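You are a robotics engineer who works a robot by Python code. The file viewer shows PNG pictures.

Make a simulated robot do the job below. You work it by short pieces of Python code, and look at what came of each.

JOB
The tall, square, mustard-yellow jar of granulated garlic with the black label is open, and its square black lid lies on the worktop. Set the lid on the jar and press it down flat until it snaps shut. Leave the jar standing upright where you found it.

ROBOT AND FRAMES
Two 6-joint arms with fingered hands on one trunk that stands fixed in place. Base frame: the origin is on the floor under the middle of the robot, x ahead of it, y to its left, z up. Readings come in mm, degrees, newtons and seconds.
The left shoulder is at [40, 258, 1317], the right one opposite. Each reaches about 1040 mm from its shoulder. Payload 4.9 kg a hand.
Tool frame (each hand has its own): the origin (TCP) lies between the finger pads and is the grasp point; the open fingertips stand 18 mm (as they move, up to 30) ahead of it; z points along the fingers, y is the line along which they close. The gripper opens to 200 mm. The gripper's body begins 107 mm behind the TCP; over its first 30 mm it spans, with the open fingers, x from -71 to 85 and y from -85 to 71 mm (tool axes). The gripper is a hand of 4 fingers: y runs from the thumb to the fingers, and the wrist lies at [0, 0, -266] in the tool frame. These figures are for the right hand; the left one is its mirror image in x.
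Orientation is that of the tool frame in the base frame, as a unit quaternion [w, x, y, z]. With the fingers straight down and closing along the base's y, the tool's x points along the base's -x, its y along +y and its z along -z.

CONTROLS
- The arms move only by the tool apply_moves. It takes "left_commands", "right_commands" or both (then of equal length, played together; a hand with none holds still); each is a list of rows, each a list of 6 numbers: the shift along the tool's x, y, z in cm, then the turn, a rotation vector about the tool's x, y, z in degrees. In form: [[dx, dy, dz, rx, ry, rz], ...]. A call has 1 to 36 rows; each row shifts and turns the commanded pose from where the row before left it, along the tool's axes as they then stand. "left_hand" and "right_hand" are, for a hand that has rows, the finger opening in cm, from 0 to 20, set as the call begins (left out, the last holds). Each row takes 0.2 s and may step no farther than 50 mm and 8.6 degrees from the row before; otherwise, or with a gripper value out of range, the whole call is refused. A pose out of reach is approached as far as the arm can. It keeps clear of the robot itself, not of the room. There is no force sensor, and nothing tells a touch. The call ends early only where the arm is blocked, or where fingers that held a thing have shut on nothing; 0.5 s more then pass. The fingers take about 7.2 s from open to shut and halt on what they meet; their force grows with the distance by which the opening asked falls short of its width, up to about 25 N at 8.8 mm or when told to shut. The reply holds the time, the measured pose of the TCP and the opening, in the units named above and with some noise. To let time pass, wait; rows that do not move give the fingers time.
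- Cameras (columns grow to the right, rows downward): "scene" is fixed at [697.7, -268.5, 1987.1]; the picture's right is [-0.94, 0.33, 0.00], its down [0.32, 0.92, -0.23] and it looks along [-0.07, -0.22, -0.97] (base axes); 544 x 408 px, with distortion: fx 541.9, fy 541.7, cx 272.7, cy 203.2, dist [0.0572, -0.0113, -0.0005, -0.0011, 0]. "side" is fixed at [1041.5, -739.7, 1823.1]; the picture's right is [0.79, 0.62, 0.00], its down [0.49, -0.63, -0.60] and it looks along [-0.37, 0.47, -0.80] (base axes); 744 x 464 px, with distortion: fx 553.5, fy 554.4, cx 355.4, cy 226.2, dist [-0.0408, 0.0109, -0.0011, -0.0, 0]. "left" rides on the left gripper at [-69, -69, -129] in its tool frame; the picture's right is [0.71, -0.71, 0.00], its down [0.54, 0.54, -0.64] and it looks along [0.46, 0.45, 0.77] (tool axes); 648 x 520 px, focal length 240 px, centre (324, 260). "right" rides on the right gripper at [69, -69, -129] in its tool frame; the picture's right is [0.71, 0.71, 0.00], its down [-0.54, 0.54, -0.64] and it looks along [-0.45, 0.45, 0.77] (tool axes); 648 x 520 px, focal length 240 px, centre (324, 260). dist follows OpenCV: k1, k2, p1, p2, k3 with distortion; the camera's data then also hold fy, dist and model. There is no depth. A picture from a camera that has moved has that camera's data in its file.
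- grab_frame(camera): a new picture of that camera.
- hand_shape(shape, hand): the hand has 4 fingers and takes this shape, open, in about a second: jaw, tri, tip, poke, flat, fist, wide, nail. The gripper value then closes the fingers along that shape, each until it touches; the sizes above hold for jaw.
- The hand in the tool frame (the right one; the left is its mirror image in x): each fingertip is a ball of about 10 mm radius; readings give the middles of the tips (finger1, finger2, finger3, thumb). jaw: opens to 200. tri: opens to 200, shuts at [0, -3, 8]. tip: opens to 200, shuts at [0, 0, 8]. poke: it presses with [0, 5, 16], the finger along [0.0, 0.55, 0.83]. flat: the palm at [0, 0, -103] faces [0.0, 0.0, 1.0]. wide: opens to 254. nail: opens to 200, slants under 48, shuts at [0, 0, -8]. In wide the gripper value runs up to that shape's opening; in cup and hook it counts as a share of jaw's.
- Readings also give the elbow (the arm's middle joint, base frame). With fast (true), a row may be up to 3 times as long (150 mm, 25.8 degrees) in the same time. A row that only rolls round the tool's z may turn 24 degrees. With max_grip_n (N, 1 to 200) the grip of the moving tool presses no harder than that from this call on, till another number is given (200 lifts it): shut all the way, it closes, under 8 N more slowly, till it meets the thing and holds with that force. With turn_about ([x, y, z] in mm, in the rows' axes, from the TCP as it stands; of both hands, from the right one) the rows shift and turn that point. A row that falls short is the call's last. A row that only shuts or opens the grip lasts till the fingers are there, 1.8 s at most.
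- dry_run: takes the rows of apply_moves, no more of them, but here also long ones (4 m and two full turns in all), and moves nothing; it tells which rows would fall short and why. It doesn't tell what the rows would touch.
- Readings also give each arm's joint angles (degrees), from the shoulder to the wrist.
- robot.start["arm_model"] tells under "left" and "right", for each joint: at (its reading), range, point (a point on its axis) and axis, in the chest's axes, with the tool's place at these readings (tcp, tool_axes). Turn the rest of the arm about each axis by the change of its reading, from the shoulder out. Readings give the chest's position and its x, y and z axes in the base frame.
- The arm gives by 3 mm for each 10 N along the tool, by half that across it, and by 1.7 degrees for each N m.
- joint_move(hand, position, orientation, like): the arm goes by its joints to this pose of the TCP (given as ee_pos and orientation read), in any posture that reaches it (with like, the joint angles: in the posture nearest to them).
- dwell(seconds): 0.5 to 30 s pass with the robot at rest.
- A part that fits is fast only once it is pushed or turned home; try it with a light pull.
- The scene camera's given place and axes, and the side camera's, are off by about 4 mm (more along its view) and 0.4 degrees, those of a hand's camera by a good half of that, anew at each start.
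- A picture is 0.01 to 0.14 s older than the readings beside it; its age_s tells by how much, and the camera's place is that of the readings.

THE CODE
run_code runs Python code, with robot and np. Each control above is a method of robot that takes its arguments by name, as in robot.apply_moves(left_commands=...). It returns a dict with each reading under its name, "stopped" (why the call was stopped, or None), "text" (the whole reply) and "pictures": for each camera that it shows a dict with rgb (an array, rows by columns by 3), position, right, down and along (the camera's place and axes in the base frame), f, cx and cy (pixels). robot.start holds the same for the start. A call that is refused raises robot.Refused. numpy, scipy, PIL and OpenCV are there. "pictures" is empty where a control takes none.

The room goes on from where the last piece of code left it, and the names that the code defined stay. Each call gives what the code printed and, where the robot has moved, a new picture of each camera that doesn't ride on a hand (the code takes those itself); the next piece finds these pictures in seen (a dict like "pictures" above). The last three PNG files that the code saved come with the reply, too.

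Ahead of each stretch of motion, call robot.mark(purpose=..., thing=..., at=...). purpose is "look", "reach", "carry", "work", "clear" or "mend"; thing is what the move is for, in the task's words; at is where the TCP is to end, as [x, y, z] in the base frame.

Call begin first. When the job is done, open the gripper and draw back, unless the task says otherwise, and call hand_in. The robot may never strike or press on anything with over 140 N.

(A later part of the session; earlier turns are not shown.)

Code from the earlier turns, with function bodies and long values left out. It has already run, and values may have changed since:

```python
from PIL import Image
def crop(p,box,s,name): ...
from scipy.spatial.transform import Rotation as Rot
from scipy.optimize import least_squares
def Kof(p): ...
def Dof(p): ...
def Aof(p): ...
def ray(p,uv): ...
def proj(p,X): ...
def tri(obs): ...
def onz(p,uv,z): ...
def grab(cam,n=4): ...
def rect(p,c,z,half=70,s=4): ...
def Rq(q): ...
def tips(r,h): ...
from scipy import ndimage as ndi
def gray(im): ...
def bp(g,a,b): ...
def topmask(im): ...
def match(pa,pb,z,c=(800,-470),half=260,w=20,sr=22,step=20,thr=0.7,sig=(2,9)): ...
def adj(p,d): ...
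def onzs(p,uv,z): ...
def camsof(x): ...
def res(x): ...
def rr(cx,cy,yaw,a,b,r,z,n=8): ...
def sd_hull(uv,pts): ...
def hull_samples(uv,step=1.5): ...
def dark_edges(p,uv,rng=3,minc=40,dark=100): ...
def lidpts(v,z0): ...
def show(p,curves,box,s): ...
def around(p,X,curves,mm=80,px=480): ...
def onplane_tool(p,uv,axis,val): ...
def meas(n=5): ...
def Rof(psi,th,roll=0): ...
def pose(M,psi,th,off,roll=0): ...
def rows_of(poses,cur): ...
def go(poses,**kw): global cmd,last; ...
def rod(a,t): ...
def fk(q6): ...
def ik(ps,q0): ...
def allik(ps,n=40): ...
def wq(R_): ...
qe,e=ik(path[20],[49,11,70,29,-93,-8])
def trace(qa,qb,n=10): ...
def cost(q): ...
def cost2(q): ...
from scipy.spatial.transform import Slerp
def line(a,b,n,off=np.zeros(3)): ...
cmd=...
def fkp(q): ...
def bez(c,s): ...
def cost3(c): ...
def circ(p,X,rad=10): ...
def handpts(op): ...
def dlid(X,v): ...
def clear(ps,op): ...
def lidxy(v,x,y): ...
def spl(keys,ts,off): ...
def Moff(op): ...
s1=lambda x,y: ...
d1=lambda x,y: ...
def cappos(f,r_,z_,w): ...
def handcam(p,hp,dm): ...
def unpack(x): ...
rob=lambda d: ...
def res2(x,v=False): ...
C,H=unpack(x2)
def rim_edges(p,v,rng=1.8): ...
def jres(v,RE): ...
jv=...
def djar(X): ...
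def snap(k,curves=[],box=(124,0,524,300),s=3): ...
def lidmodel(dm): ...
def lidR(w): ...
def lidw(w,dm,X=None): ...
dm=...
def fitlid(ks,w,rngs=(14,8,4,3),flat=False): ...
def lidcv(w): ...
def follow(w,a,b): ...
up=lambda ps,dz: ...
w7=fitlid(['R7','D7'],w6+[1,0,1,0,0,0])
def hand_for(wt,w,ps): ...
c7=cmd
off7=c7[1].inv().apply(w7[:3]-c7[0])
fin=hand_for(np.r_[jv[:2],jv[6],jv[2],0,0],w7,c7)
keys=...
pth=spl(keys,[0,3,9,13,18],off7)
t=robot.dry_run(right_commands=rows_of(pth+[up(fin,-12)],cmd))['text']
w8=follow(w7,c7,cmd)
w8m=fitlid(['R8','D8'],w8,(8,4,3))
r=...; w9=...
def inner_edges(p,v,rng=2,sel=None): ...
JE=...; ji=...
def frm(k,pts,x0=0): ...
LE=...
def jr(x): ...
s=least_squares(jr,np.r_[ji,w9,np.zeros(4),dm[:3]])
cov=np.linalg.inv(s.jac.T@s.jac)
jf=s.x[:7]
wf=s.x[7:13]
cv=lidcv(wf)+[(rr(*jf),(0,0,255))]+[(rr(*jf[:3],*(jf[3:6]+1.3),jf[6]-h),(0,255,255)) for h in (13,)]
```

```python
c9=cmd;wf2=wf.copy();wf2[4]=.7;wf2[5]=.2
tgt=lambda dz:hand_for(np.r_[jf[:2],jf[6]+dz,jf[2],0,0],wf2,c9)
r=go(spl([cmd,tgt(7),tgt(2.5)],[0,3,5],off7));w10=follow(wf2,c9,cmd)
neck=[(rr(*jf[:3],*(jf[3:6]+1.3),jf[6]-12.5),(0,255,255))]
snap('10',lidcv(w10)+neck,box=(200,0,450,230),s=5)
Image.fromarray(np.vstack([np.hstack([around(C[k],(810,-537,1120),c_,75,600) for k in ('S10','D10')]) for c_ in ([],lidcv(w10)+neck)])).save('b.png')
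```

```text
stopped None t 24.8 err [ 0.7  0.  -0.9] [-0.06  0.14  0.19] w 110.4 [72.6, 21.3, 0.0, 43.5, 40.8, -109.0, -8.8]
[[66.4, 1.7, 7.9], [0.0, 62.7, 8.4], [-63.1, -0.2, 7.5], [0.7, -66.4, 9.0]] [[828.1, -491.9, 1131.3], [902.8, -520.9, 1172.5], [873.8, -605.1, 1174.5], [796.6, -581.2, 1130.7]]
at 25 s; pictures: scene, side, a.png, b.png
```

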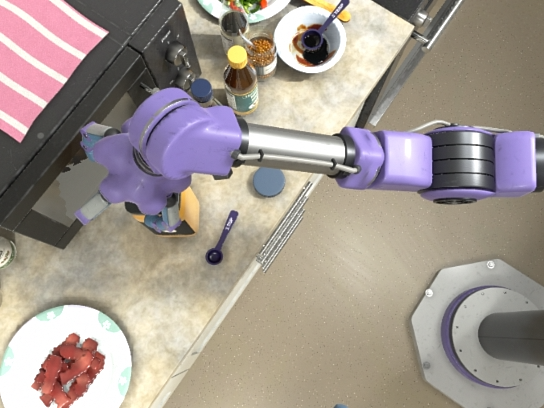

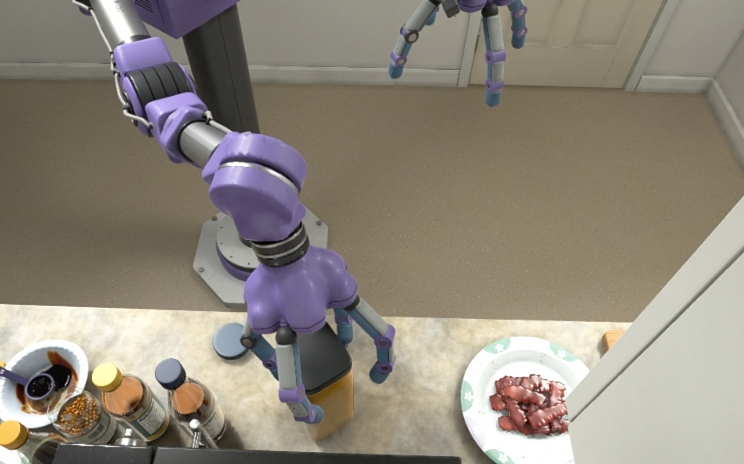

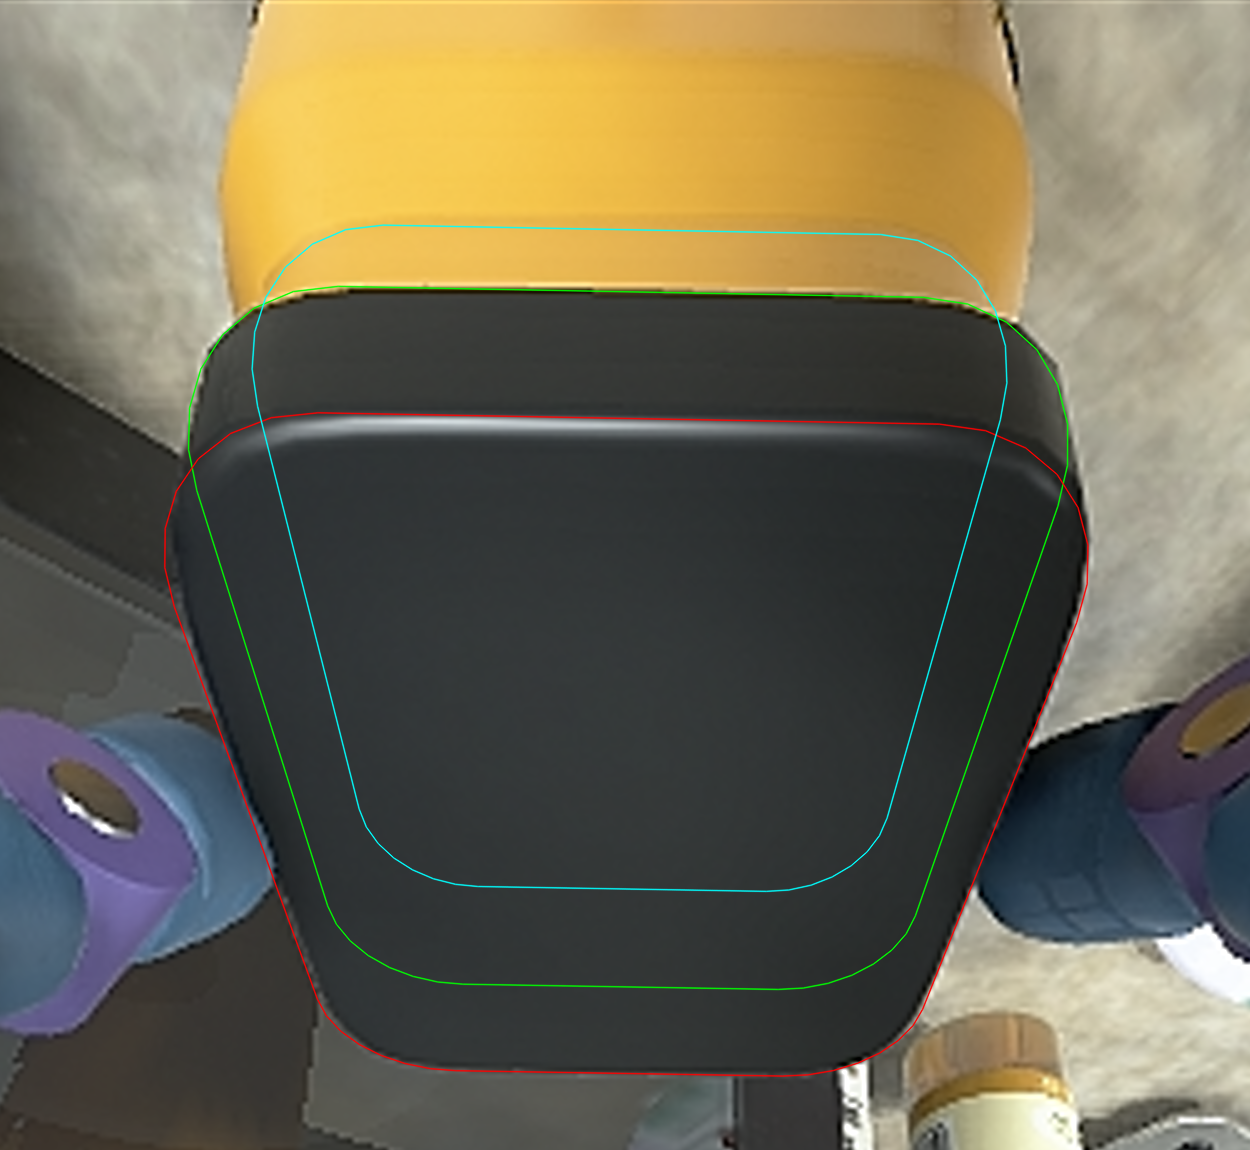

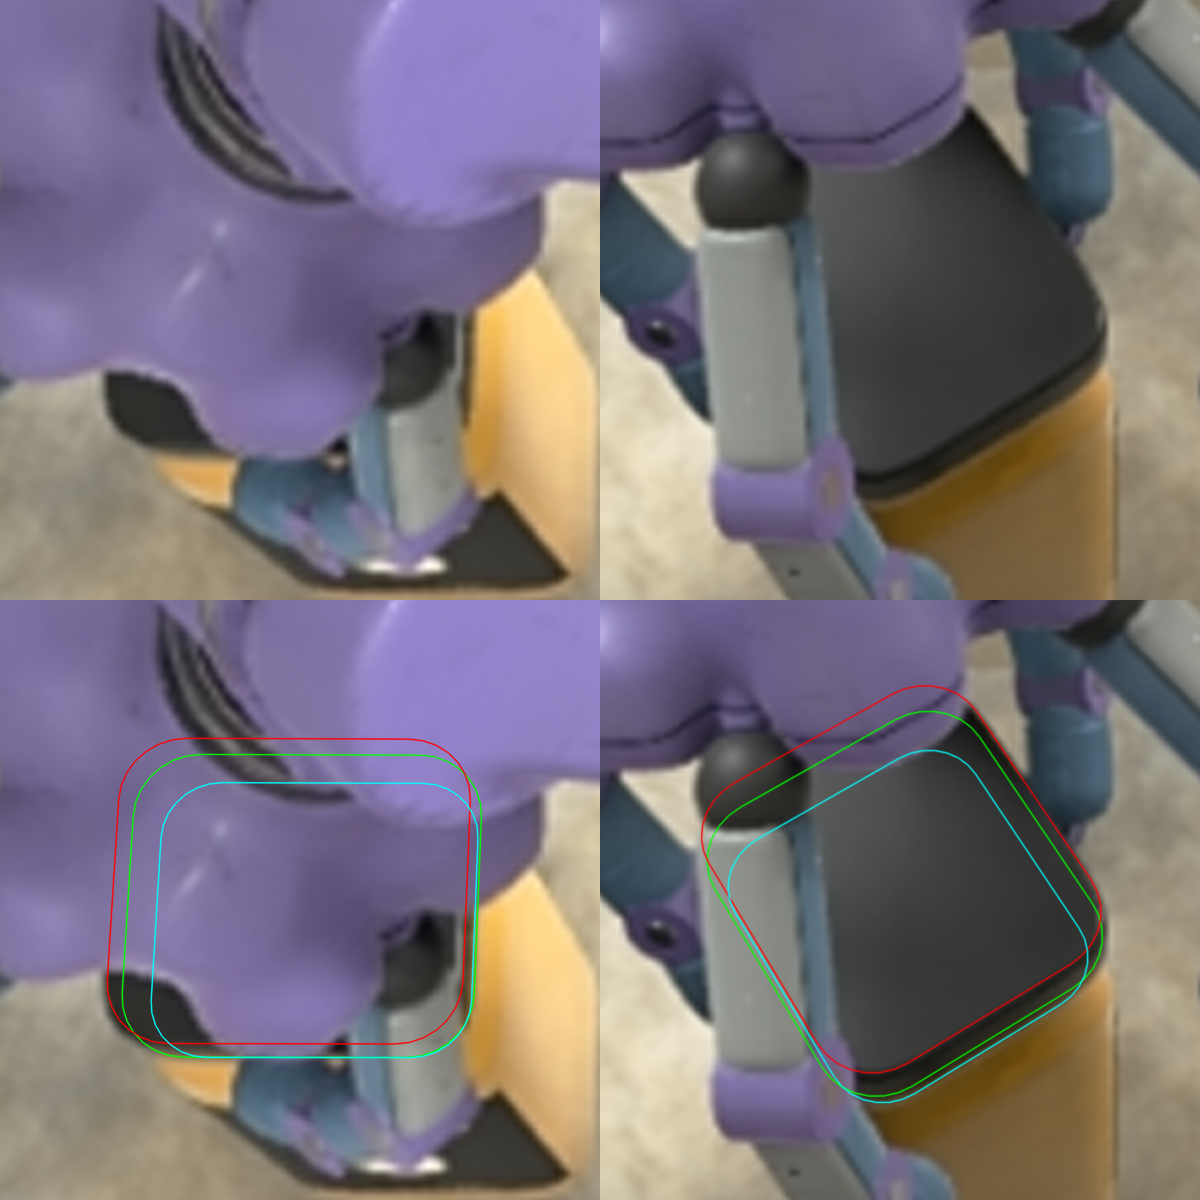

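```python
corr=np.array([-.6,-.2,0])
tg=lambda dz:(tgt(dz)[0]+corr,tgt(dz)[1])
r=go([tg(0),tg(-3),tg(-6),tg(-8)]);w11=follow(wf2,c9,cmd)
snap('11',lidcv(w11)+neck,box=(200,0,450,230),s=5);fitlid(['R11'],w11,(6,4,3));print(w11.round(2))
Image.fromarray(np.vstack([np.hstack([around(C[k],(810,-537,1120),c_,75,600) for k in ('S11','D11')]) for c_ in ([],lidcv(w11)+neck)])).save('b.png')
```

```text
stopped None t 26.0 err [ 1.  -0.4 -1. ] [-0.06  0.14  0.19] w 110.3 [71.1, 21.6, 0.0, 44.5, 41.1, -108.5, -8.9]
[[66.4, 1.7, 7.9], [0.0, 62.7, 8.4], [-63.1, -0.2, 7.5], [0.7, -66.4, 9.0]] [[827.8, -492.5, 1120.7], [902.5, -521.5, 1161.9], [873.5, -605.7, 1163.9], [796.3, -581.8, 1120.1]]
lid [ 809.72 -536.35 1108.74  -19.24   -0.2    -0.43] res 0.21 {'R11': 248}
[ 809.06 -535.93 1109.58  -19.18    0.      0.  ]
at 26 s; pictures: scene, side, a.png, b.png
```

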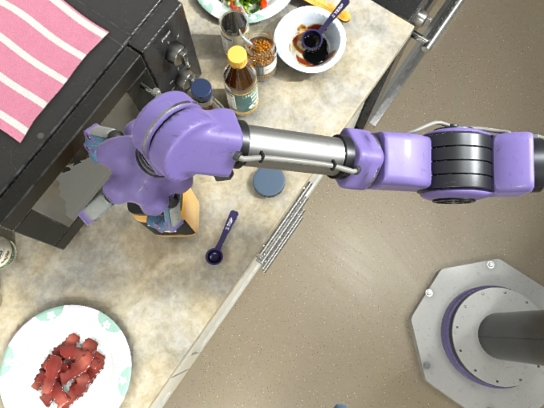

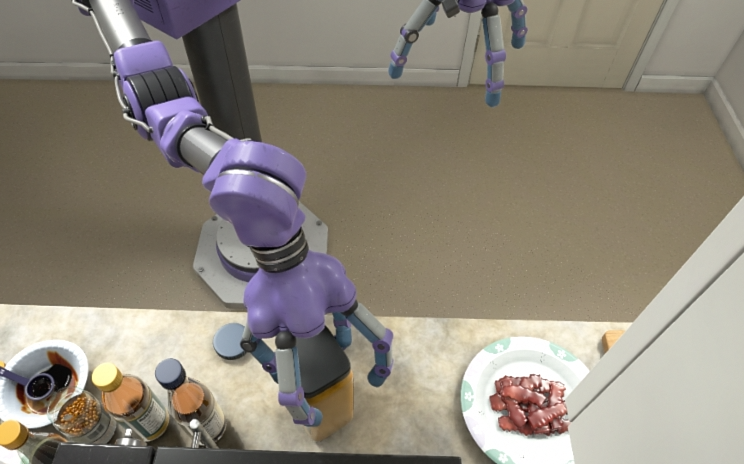

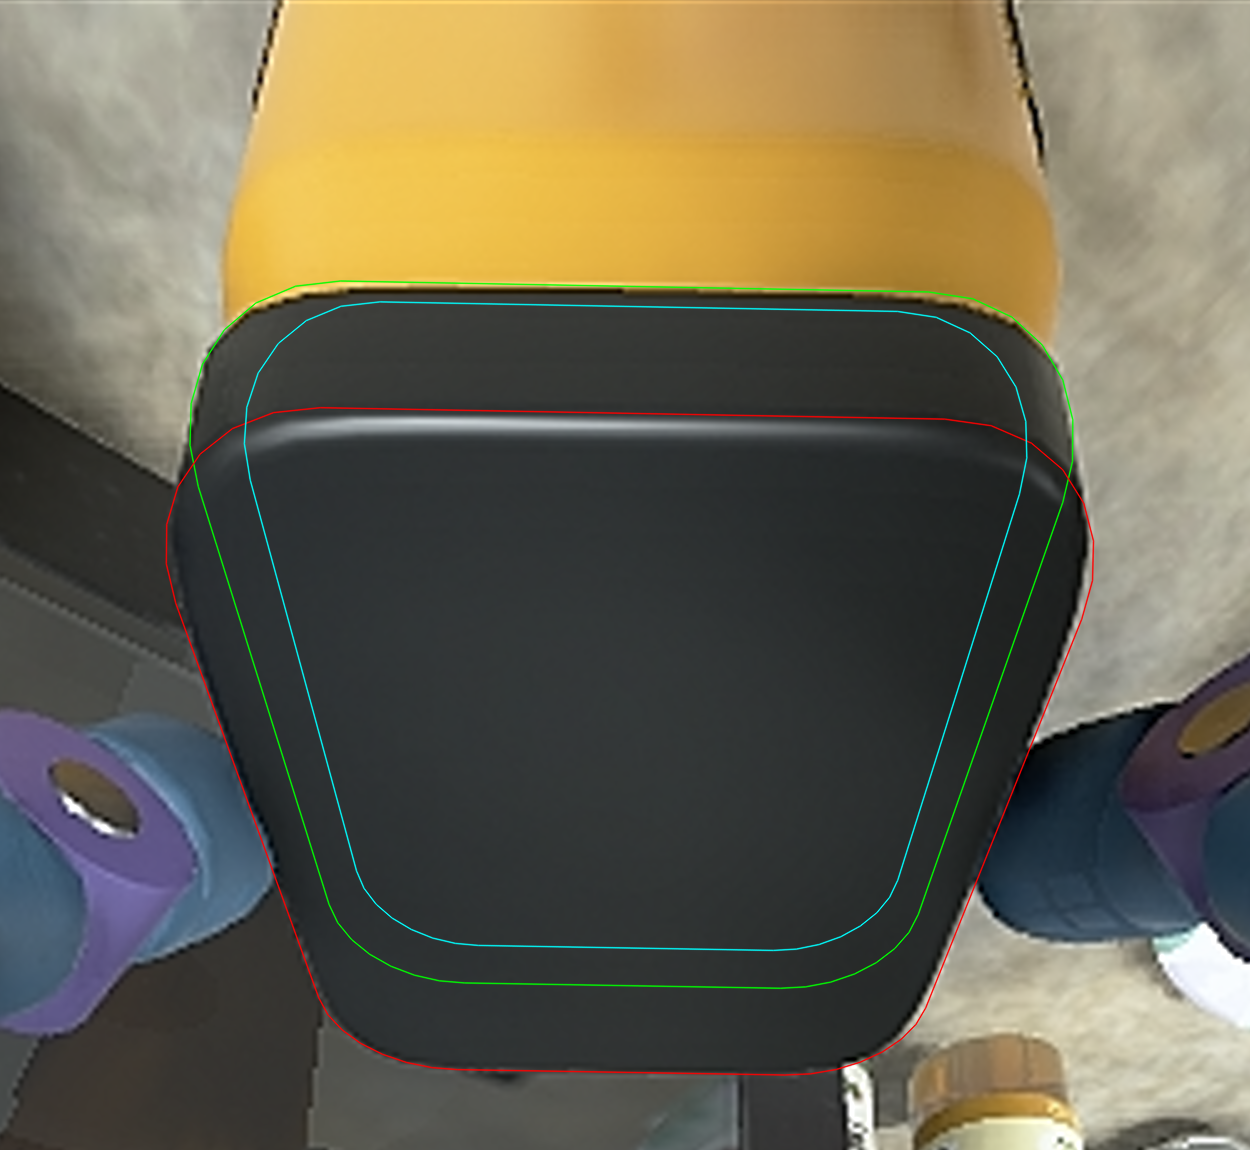

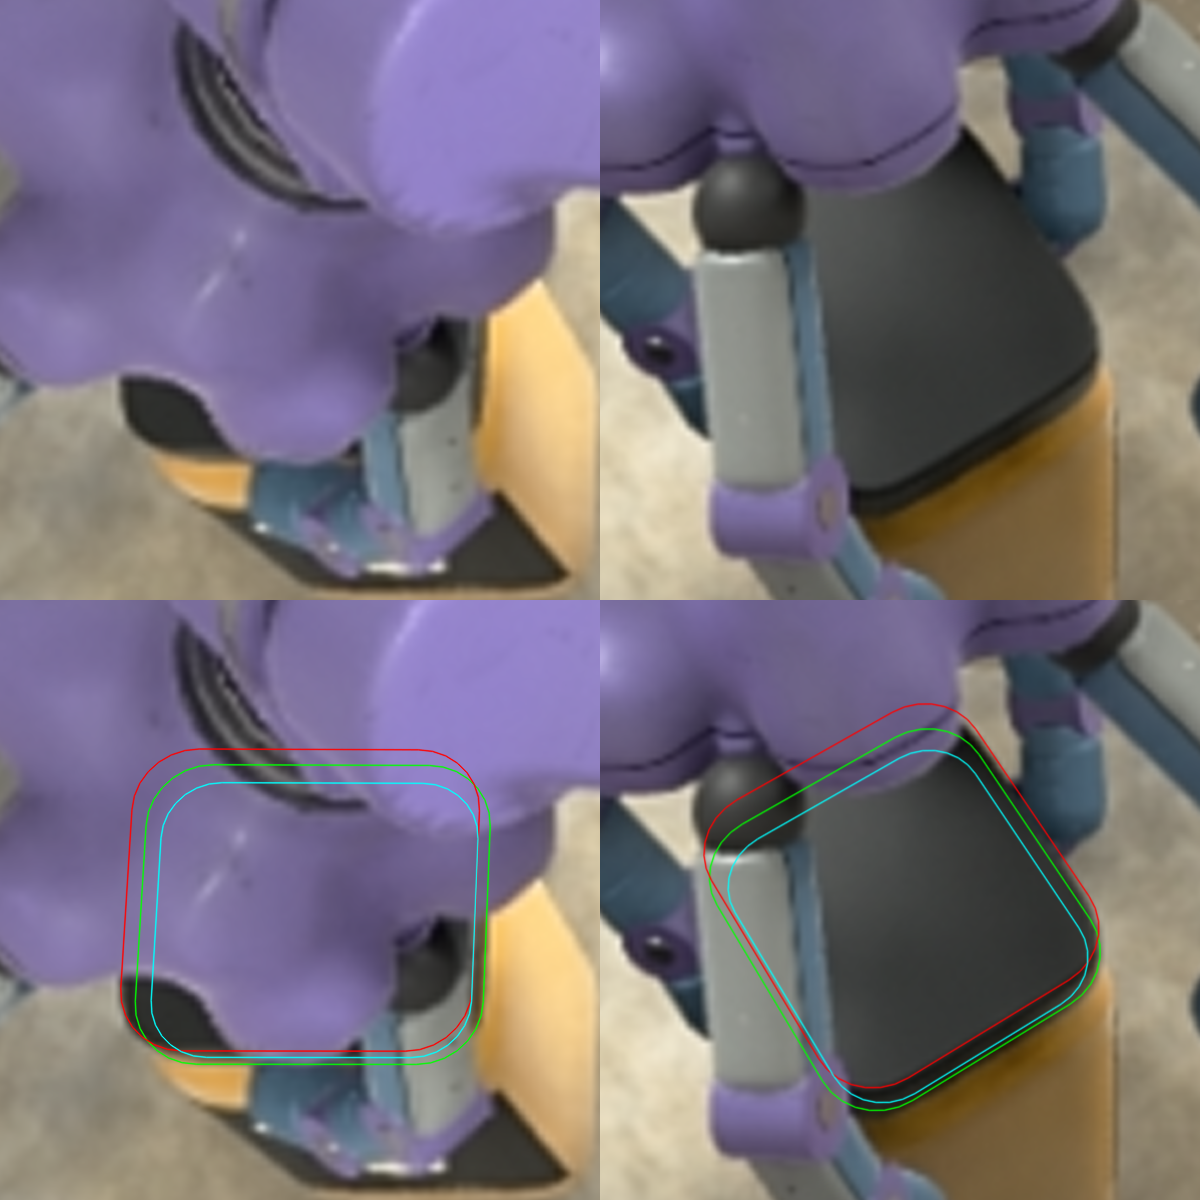

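```python
corr=np.array([-.4,.4,0])
r=go([tg(-10.5),tg(-12.5)]);w12=follow(wf2,c9,cmd)
snap('12',lidcv(w12)+neck,box=(200,0,450,230),s=5);w12m=fitlid(['R12'],w12,(6,4,3));print(w12.round(2))
Image.fromarray(np.vstack([np.hstack([around(C[k],(810,-537,1120),c_,75,600) for k in ('S12','D12')]) for c_ in ([],lidcv(w12)+neck)])).save('b.png')
```

```text
stopped None t 26.7 err [-0.1  0.5  0.6] [-0.06  0.14  0.19] w 110.6 [70.8, 21.5, 0.0, 44.7, 41.0, -108.2, -8.9]
[[66.4, 1.7, 7.9], [0.0, 62.7, 8.4], [-63.1, -0.2, 7.5], [0.7, -66.4, 9.0]] [[826.9, -491.0, 1117.8], [901.6, -520.0, 1159.0], [872.6, -604.2, 1161.0], [795.4, -580.3, 1117.2]]
lid [ 808.94 -534.94 1105.94  -19.29   -0.59   -0.35] res 0.22 {'R12': 252}
[ 809.26 -535.33 1105.08  -19.18    0.      0.  ]
at 27 s; pictures: scene, side, a.png, b.png
```

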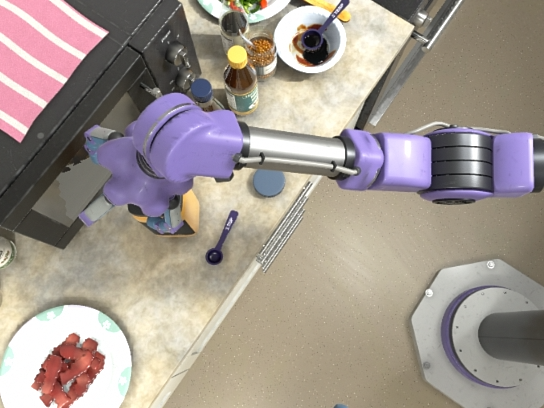

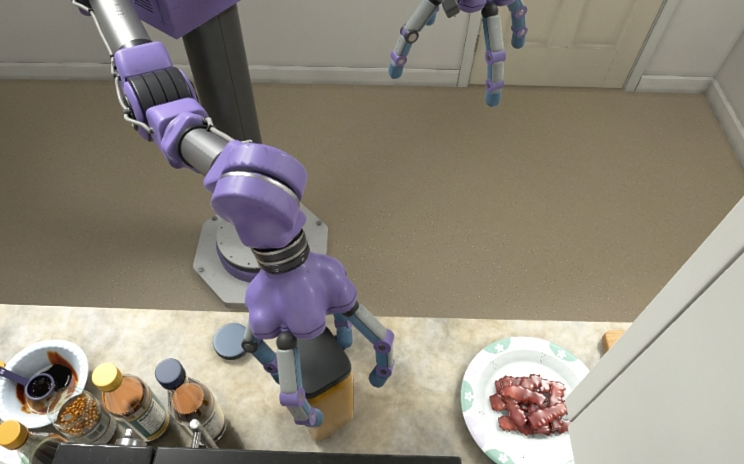

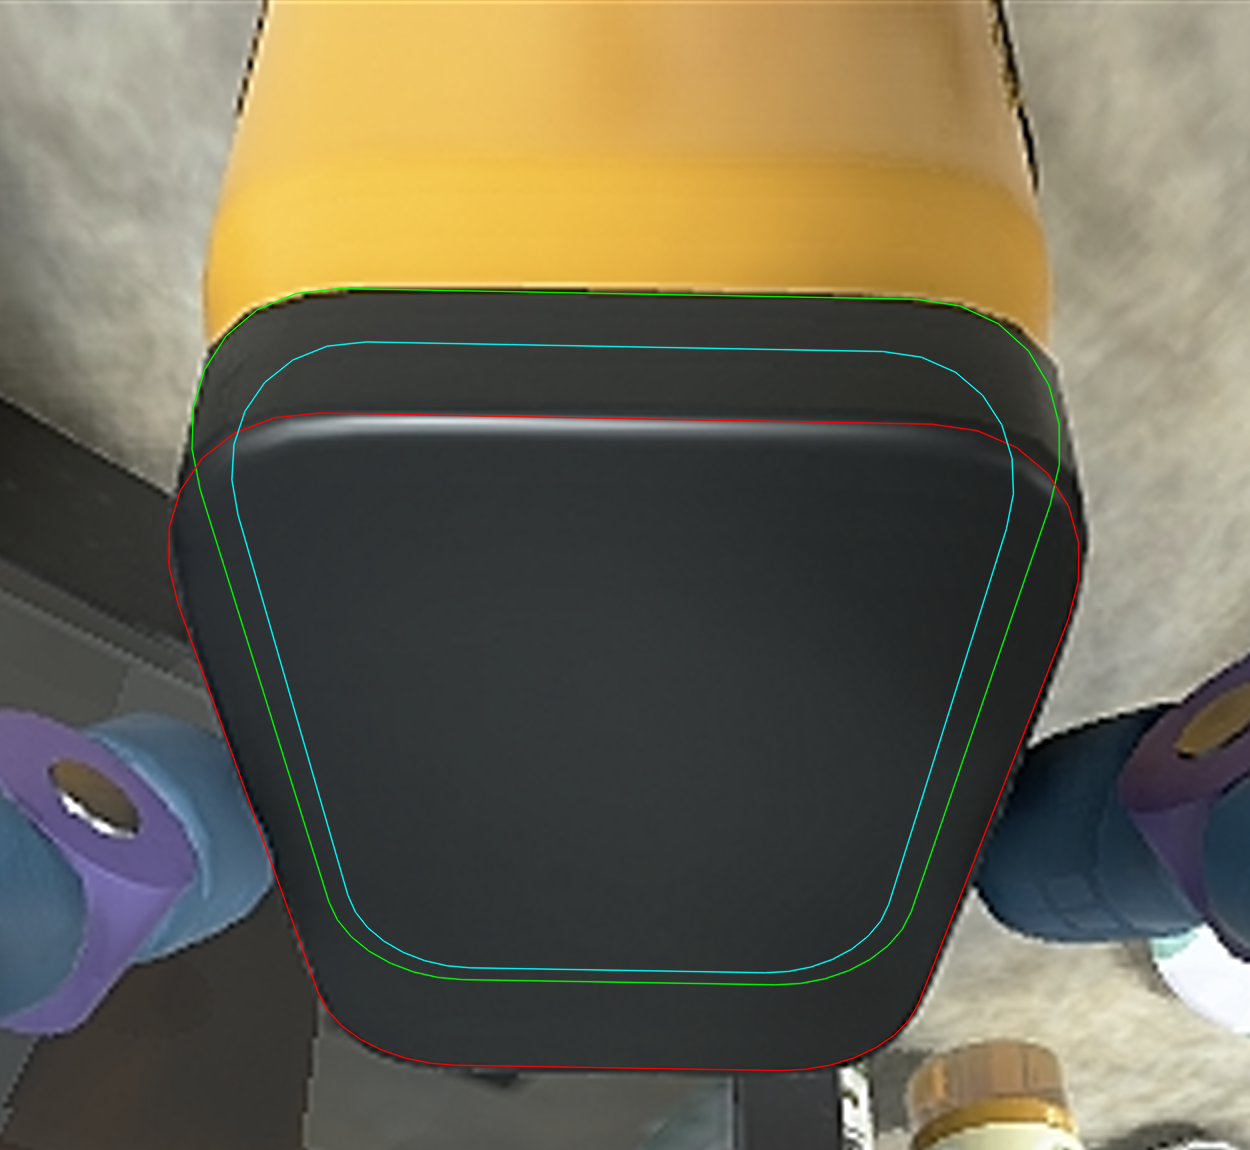

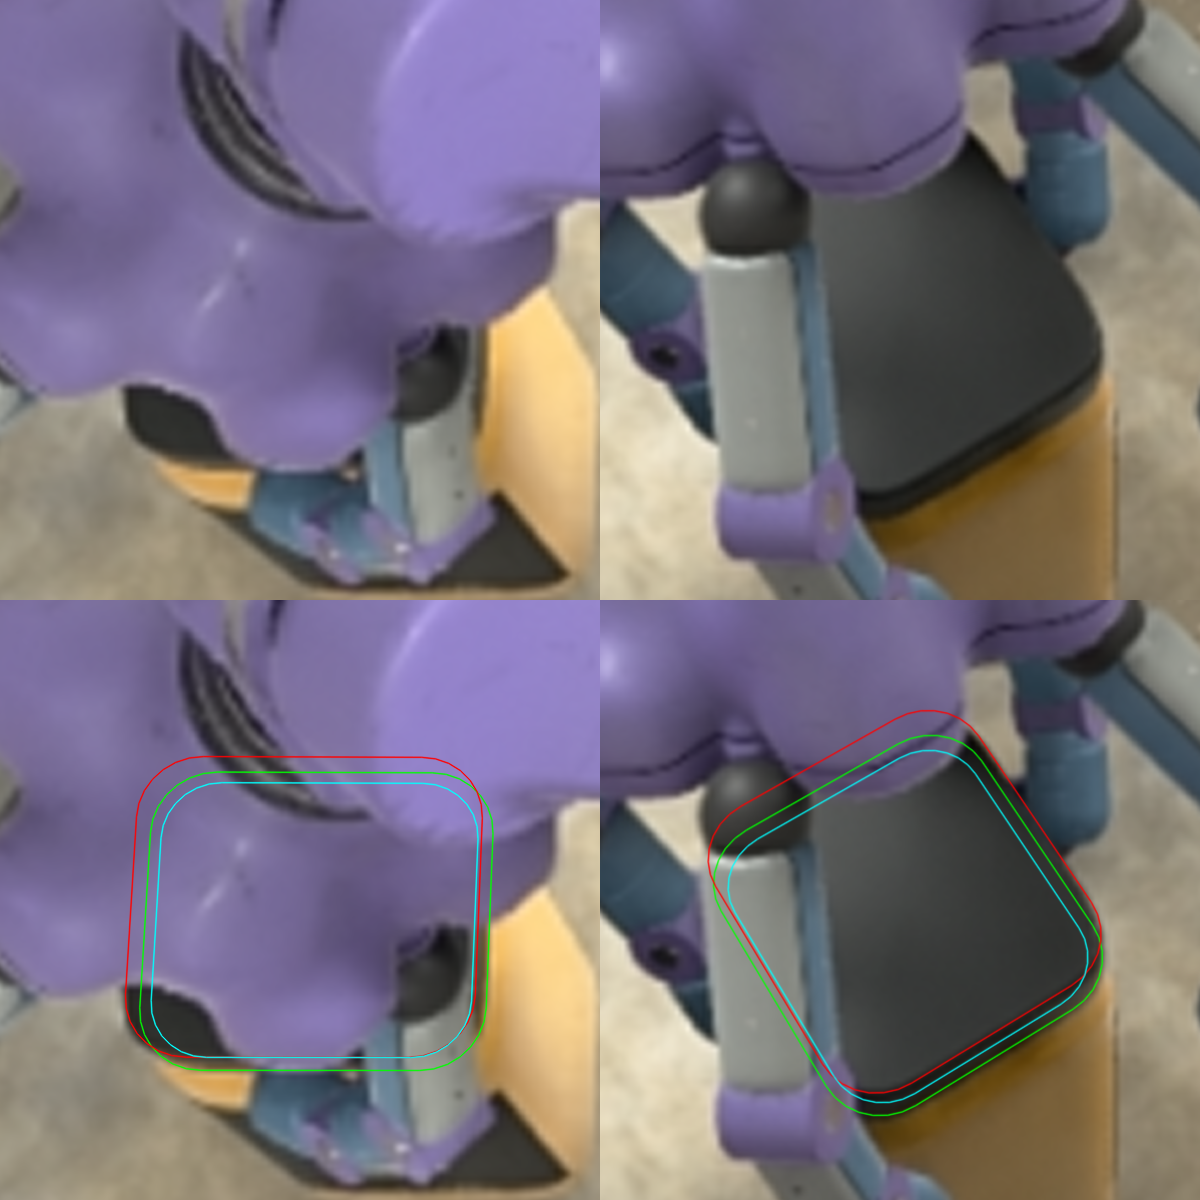

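```python
c12=cmd;psiJ=jf[2]+180;ztop=1121.0
offP=np.array([4,-4,8.])
pp=lambda dz,fw=0:pose((jf[0]+fw*np.cos(np.radians(jf[2])),jf[1]+fw*np.sin(np.radians(jf[2])),ztop+10+dz),psiJ,15,offP)
robot.mark(purpose='work',thing='square black lid',at=[float(v) for v in pp(-2)[0]])
p1=[up(c12,.5),up(c12,1.5),up(c12,3),up(c12,13),up(c12,25)]
M1=p1[-1][0]+p1[-1][1].apply(Moff(128));M2=pp(7)[0]+pp(7)[1].apply(Moff(0));sl=Slerp([0,1],Rot.concatenate([p1[-1][1],pp(7)[1]]))
p2=[(M1+(M2-M1)*s-sl(s).apply(Moff(128*(1-s))),sl(s)) for s in np.linspace(0,1,25)[1:]]
t=robot.dry_run(right_commands=rows_of(p1+p2+[pp(-20,2)],cmd))['text'];print(t,M1,M2);assert 'every row' in t
r=go(p1,right_hand=12.8);snap('13');w13=fitlid(['R13','D13'],w12m,(6,4,3))
Image.fromarray(show(C['R13'],neck,np.array([200,0,450,230]),4)).save('c.png')
assert not r['stopped'] and np.abs(w13-w12m).max()<2.5
r=go(p2,right_hand=0,max_grip_n=200);snap('14',box=(174,60,474,360),s=4)
Image.fromarray(np.hstack([around(C[k],(810,-537,1120),[],75,600) for k in ('S14','D14')])).save('b.png')
```

```text
every row is in reach
right fingertips at the last pose, as now bent (base frame): [[792.0, -477.0, 1100.0], [873.0, -509.0, 1123.0], [843.0, -594.0, 1123.0], [760.0, -567.0, 1099.0]] [ 806.47253357 -535.24249343 1139.73573117] [ 808.75663068 -535.41467297 1137.74378222]
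stopped None t 28.8 err [ 1.2  0.6 -0.1] [0.18 0.27 0.14] w 129.0 [73.5, 21.3, 0.0, 43.3, 41.0, -110.1, -8.4]
[[73.9, 0.4, 8.1], [0.0, 72.7, 8.1], [-73.0, 1.1, 8.5], [0.1, -73.7, 9.7]] [[824.4, -484.9, 1139.3], [911.1, -515.3, 1186.7], [879.0, -612.4, 1187.8], [791.1, -584.1, 1138.7]]
lid [ 810.2  -535.27 1105.85  -19.81   -0.65    0.06] res 0.27 {'R13': 256, 'D13': 48}
stopped None t 34.1 err [-0.2  1.1 -0.5] [-0.03  0.19 -0.04] w 0.2 [79.1, 20.6, 0.0, 32.5, 45.0, -120.4, -3.4]
[[13.5, 0.2, 11.0], [-0.6, 10.0, 9.3], [-12.5, -0.4, 11.3], [-0.7, -8.6, 10.0]] [[810.0, -524.5, 1133.6], [824.0, -532.6, 1139.6], [820.2, -548.0, 1138.0], [807.8, -541.0, 1135.6]]
at 34 s; pictures: scene, side, c.png, a.png, b.png
```

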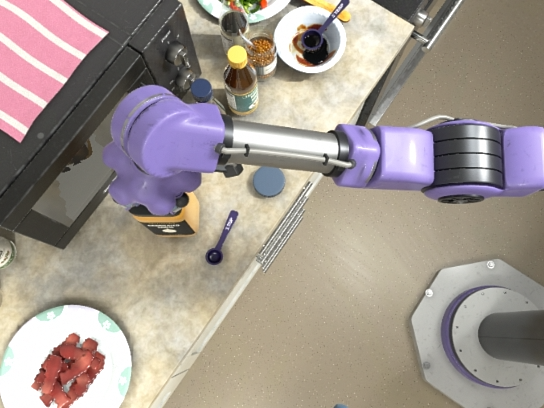

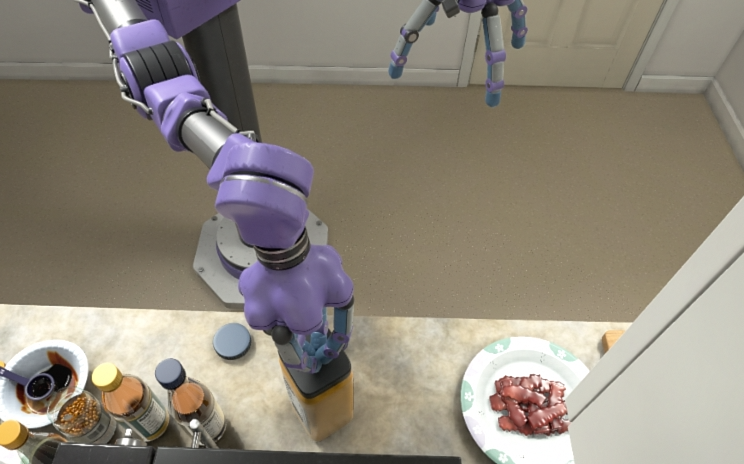

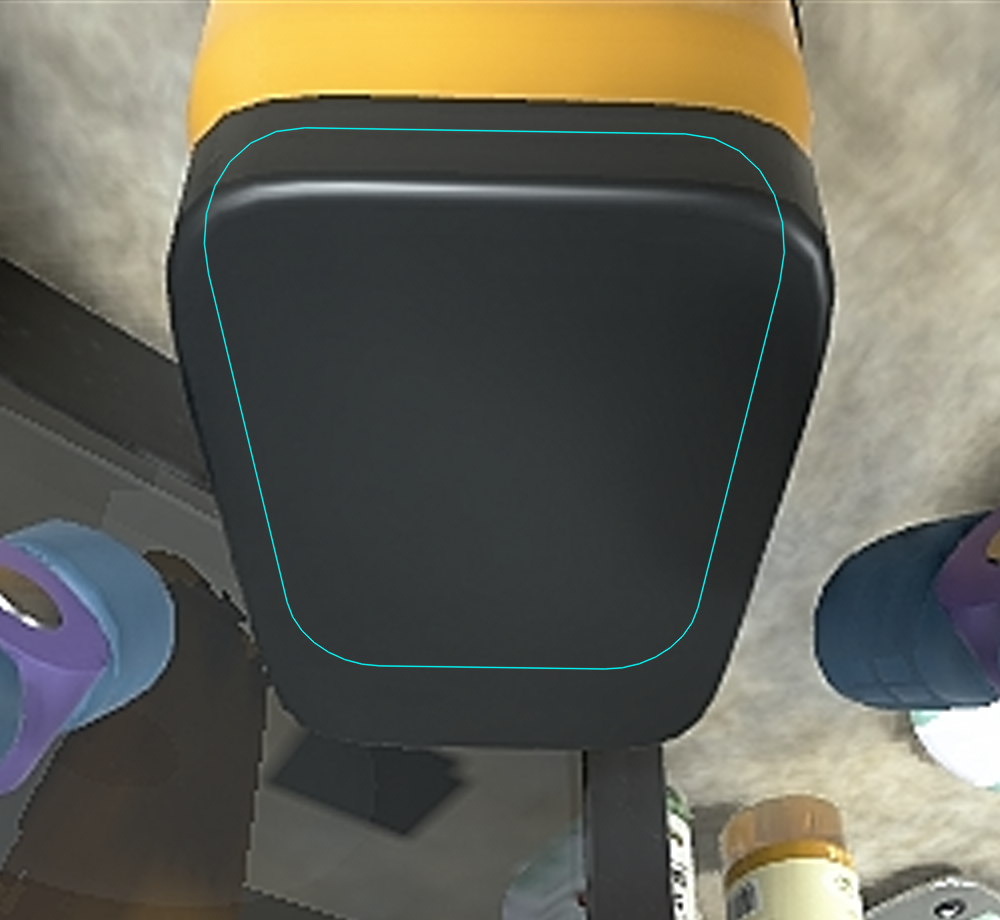

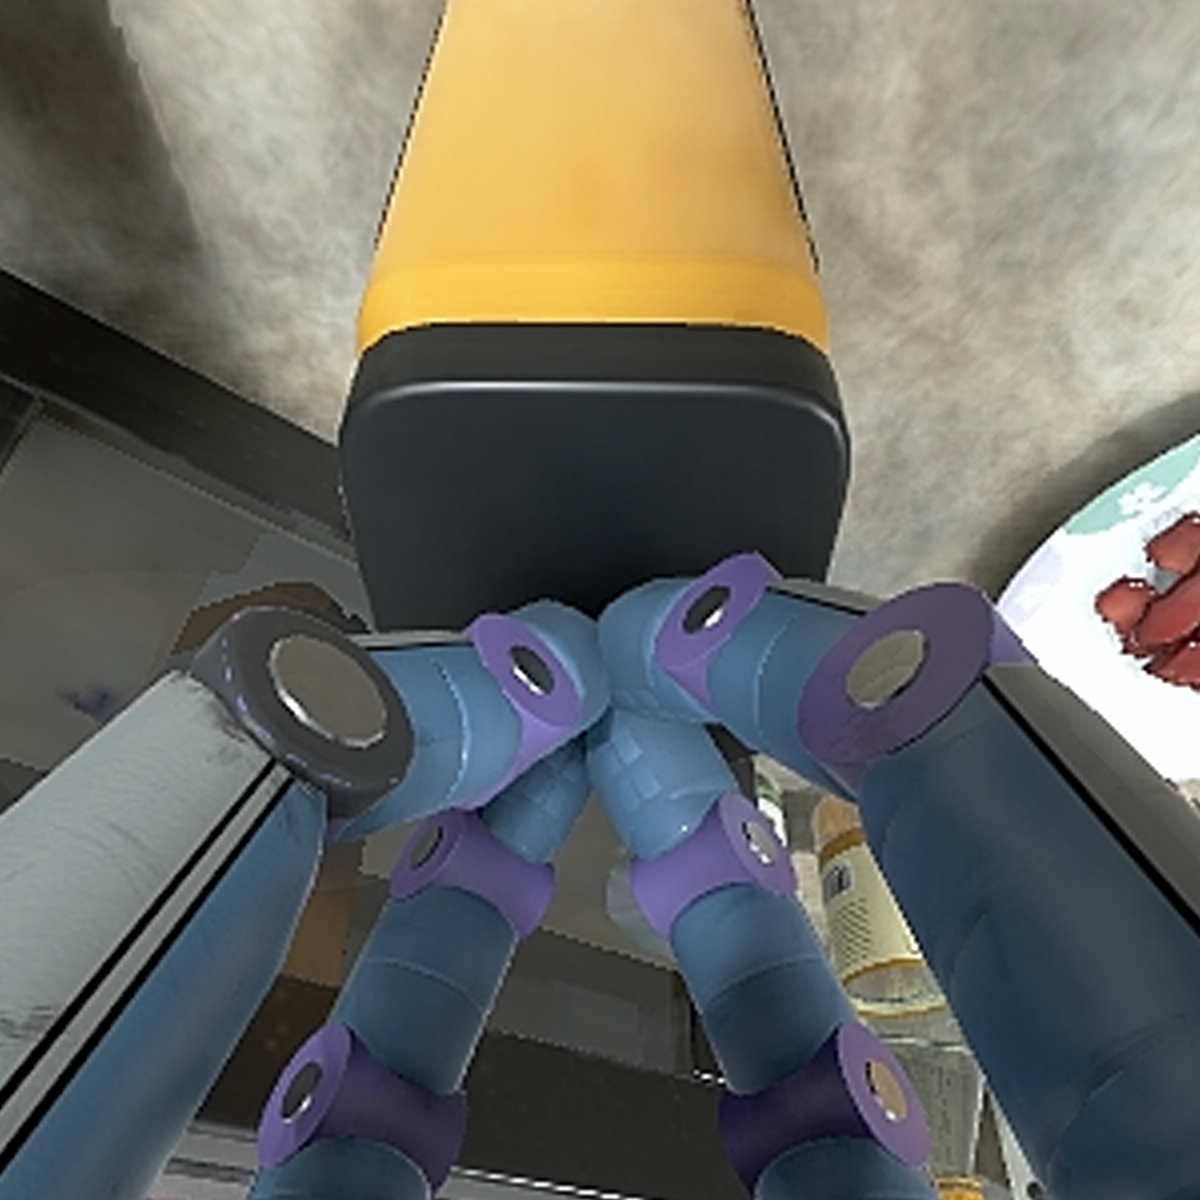

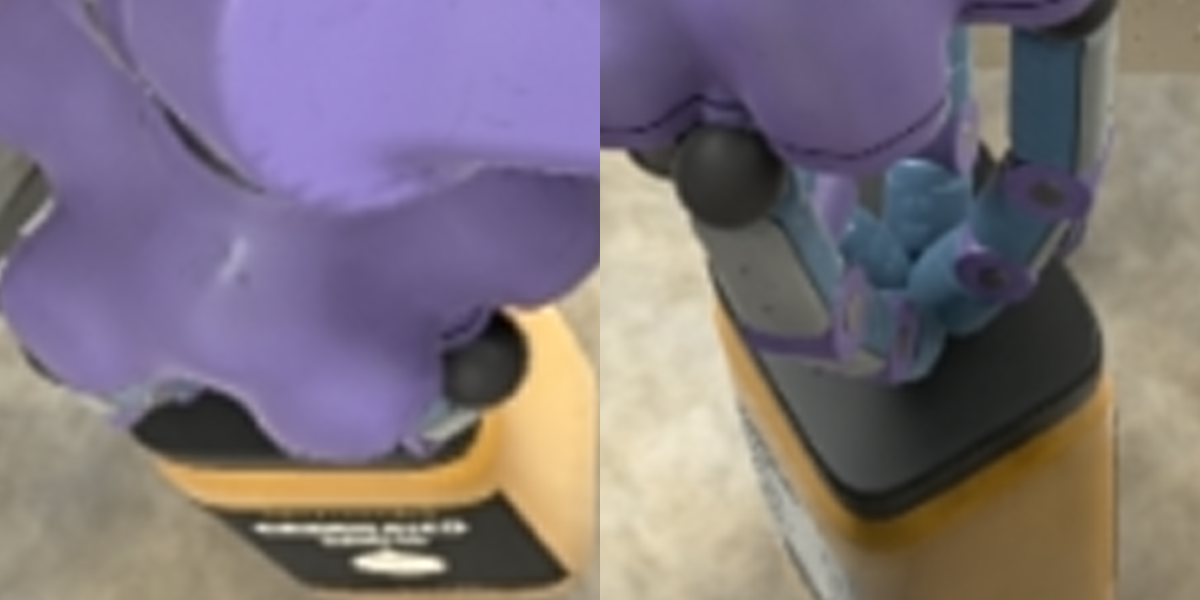

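```python
nJ=np.array([-np.sin(np.radians(jf[2])),np.cos(np.radians(jf[2])),0])
pq=lambda dz:(pp(dz,max(0,3-dz)*.1-1)[0]-3*nJ,pp(dz)[1])
r=go([pq(5),pq(2),pq(-1),pq(-4),pq(-7),pq(-9)]);snap('15',box=(174,60,474,360),s=4)
e=cmd[1].inv().apply(np.array(r['right_ee_pos'])-cmd[0]);print('give',e.round(1),'N',cmd[1].apply(e/[.15,.15,.3]).round(0))
Image.fromarray(np.vstack([np.hstack([around(C[k+n],(810,-537,1120),[],75,600) for k in 'SD']) for n in ('14','15')])).save('b.png')
```

```text
stopped None t 36.0 err [-0.4  1.1  8.4] [ 0.1  -0.03 -0.01] w 0.2 [78.2, 20.9, 0.0, 32.9, 45.1, -119.6, -4.0]
[[11.7, 1.2, 6.8], [0.6, 8.1, 8.0], [-10.6, 1.4, 9.2], [-0.3, -6.1, 7.9]] [[809.6, -528.2, 1131.1], [820.5, -535.1, 1133.3], [819.6, -548.2, 1132.9], [808.4, -542.2, 1130.9]]
give [-0.4  1.7 -8.3] N [ 4.  5. 29.]
at 36 s; pictures: scene, side, a.png, b.png
```

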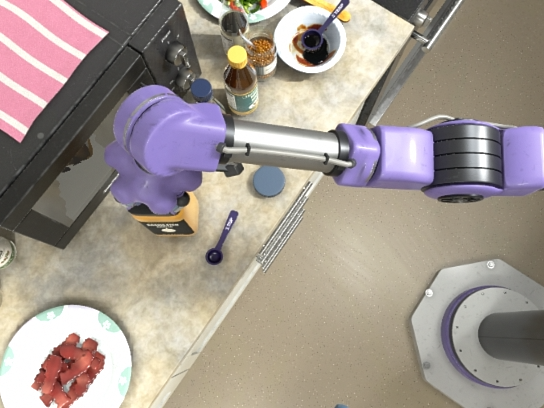

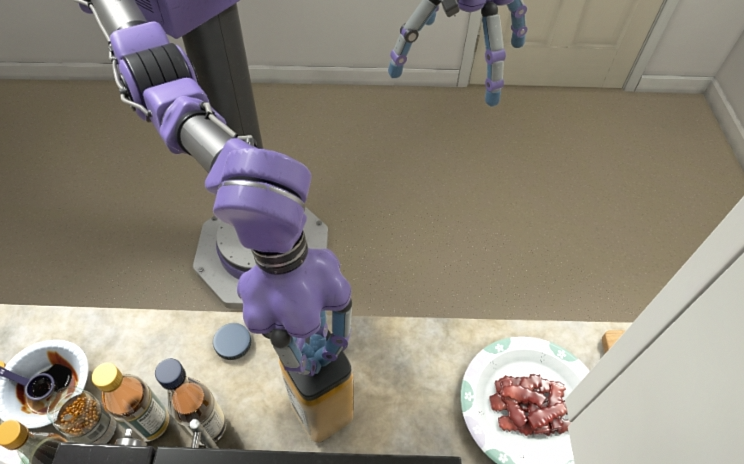

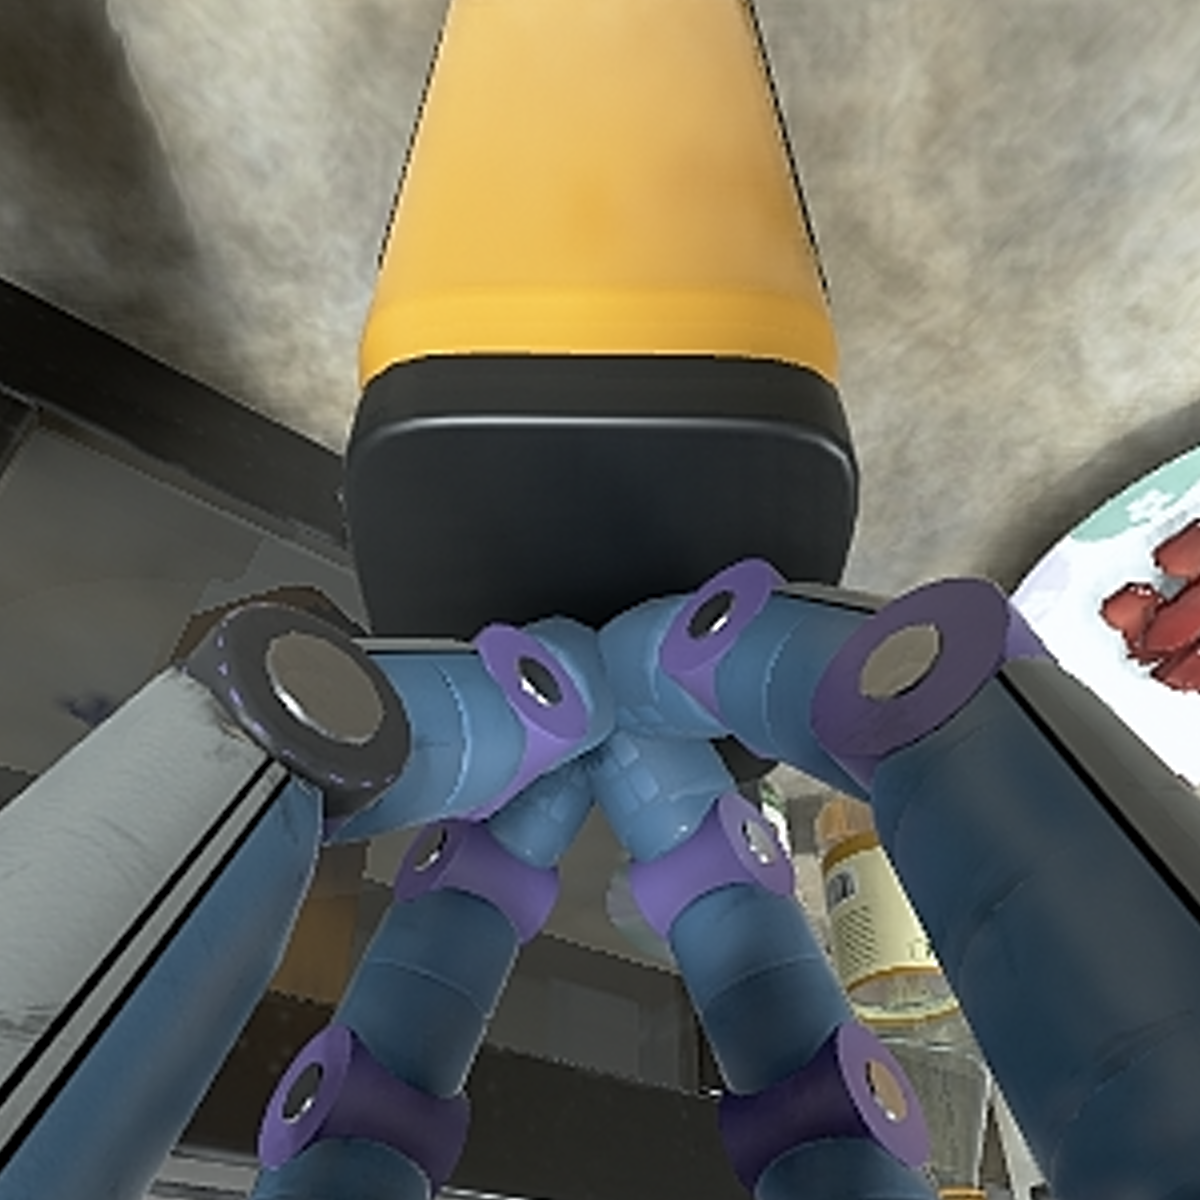

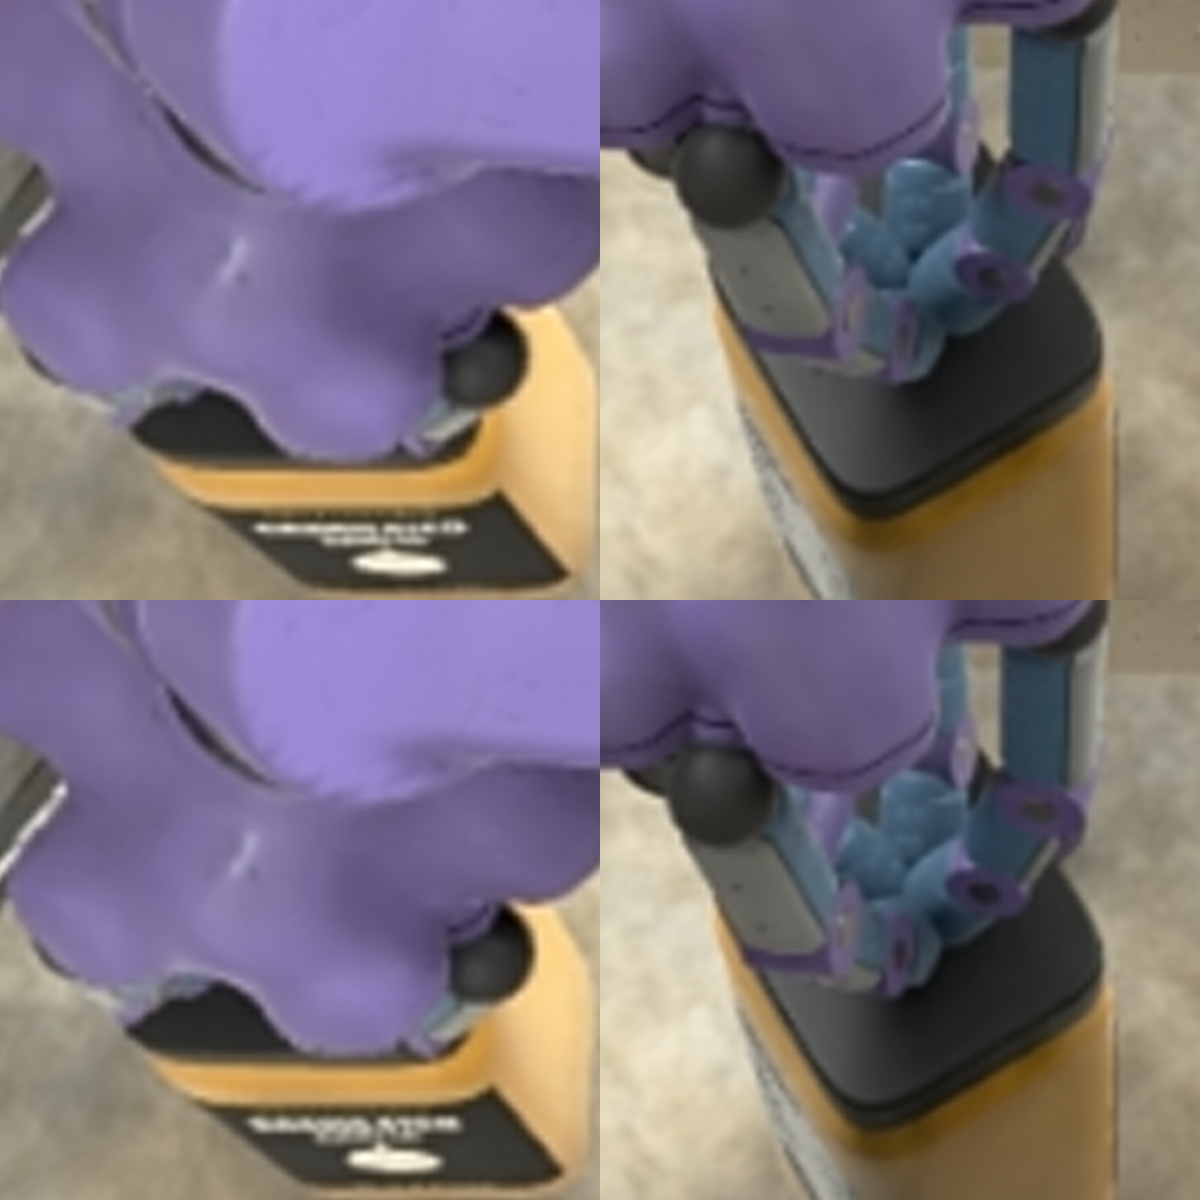

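```python
tJ=np.array([np.cos(np.radians(jf[2])),np.sin(np.radians(jf[2])),0])
c15=cmd
pz=lambda d,s=1:(c15[0]+[0,0,-d]+s*(1.3*nJ-1.2*tJ),c15[1])
r=go([pz(2,.5),pz(5),pz(8),pz(10)]);snap('16',box=(174,60,474,360),s=4)
e=cmd[1].inv().apply(np.array(r['right_ee_pos'])-cmd[0]);print('give',e.round(1),'N',cmd[1].apply(e/[.15,.15,.3]).round(0))
Image.fromarray(np.vstack([np.hstack([around(C[k+n],(810,-537,1080),[],100,600) for k in 'SD']) for n in ('14','16')])).save('b.png')
```

```text
stopped None t 37.1 err [ 0.4  0.1 19.3] [-0.04 -0.49 -0.07] w 0.2 [77.4, 20.9, 0.0, 34.3, 45.5, -119.8, -3.6]
[[11.1, 0.5, 8.4], [0.2, 8.6, 9.7], [-10.7, 2.3, 10.0], [-0.3, -6.1, 7.9]] [[809.8, -528.6, 1130.4], [821.7, -534.9, 1132.7], [820.7, -547.4, 1133.3], [808.6, -541.6, 1131.8]]
give [ -3.6   4.  -18.6] N [18. -4. 69.]
at 37 s; pictures: scene, side, a.png, b.png
```

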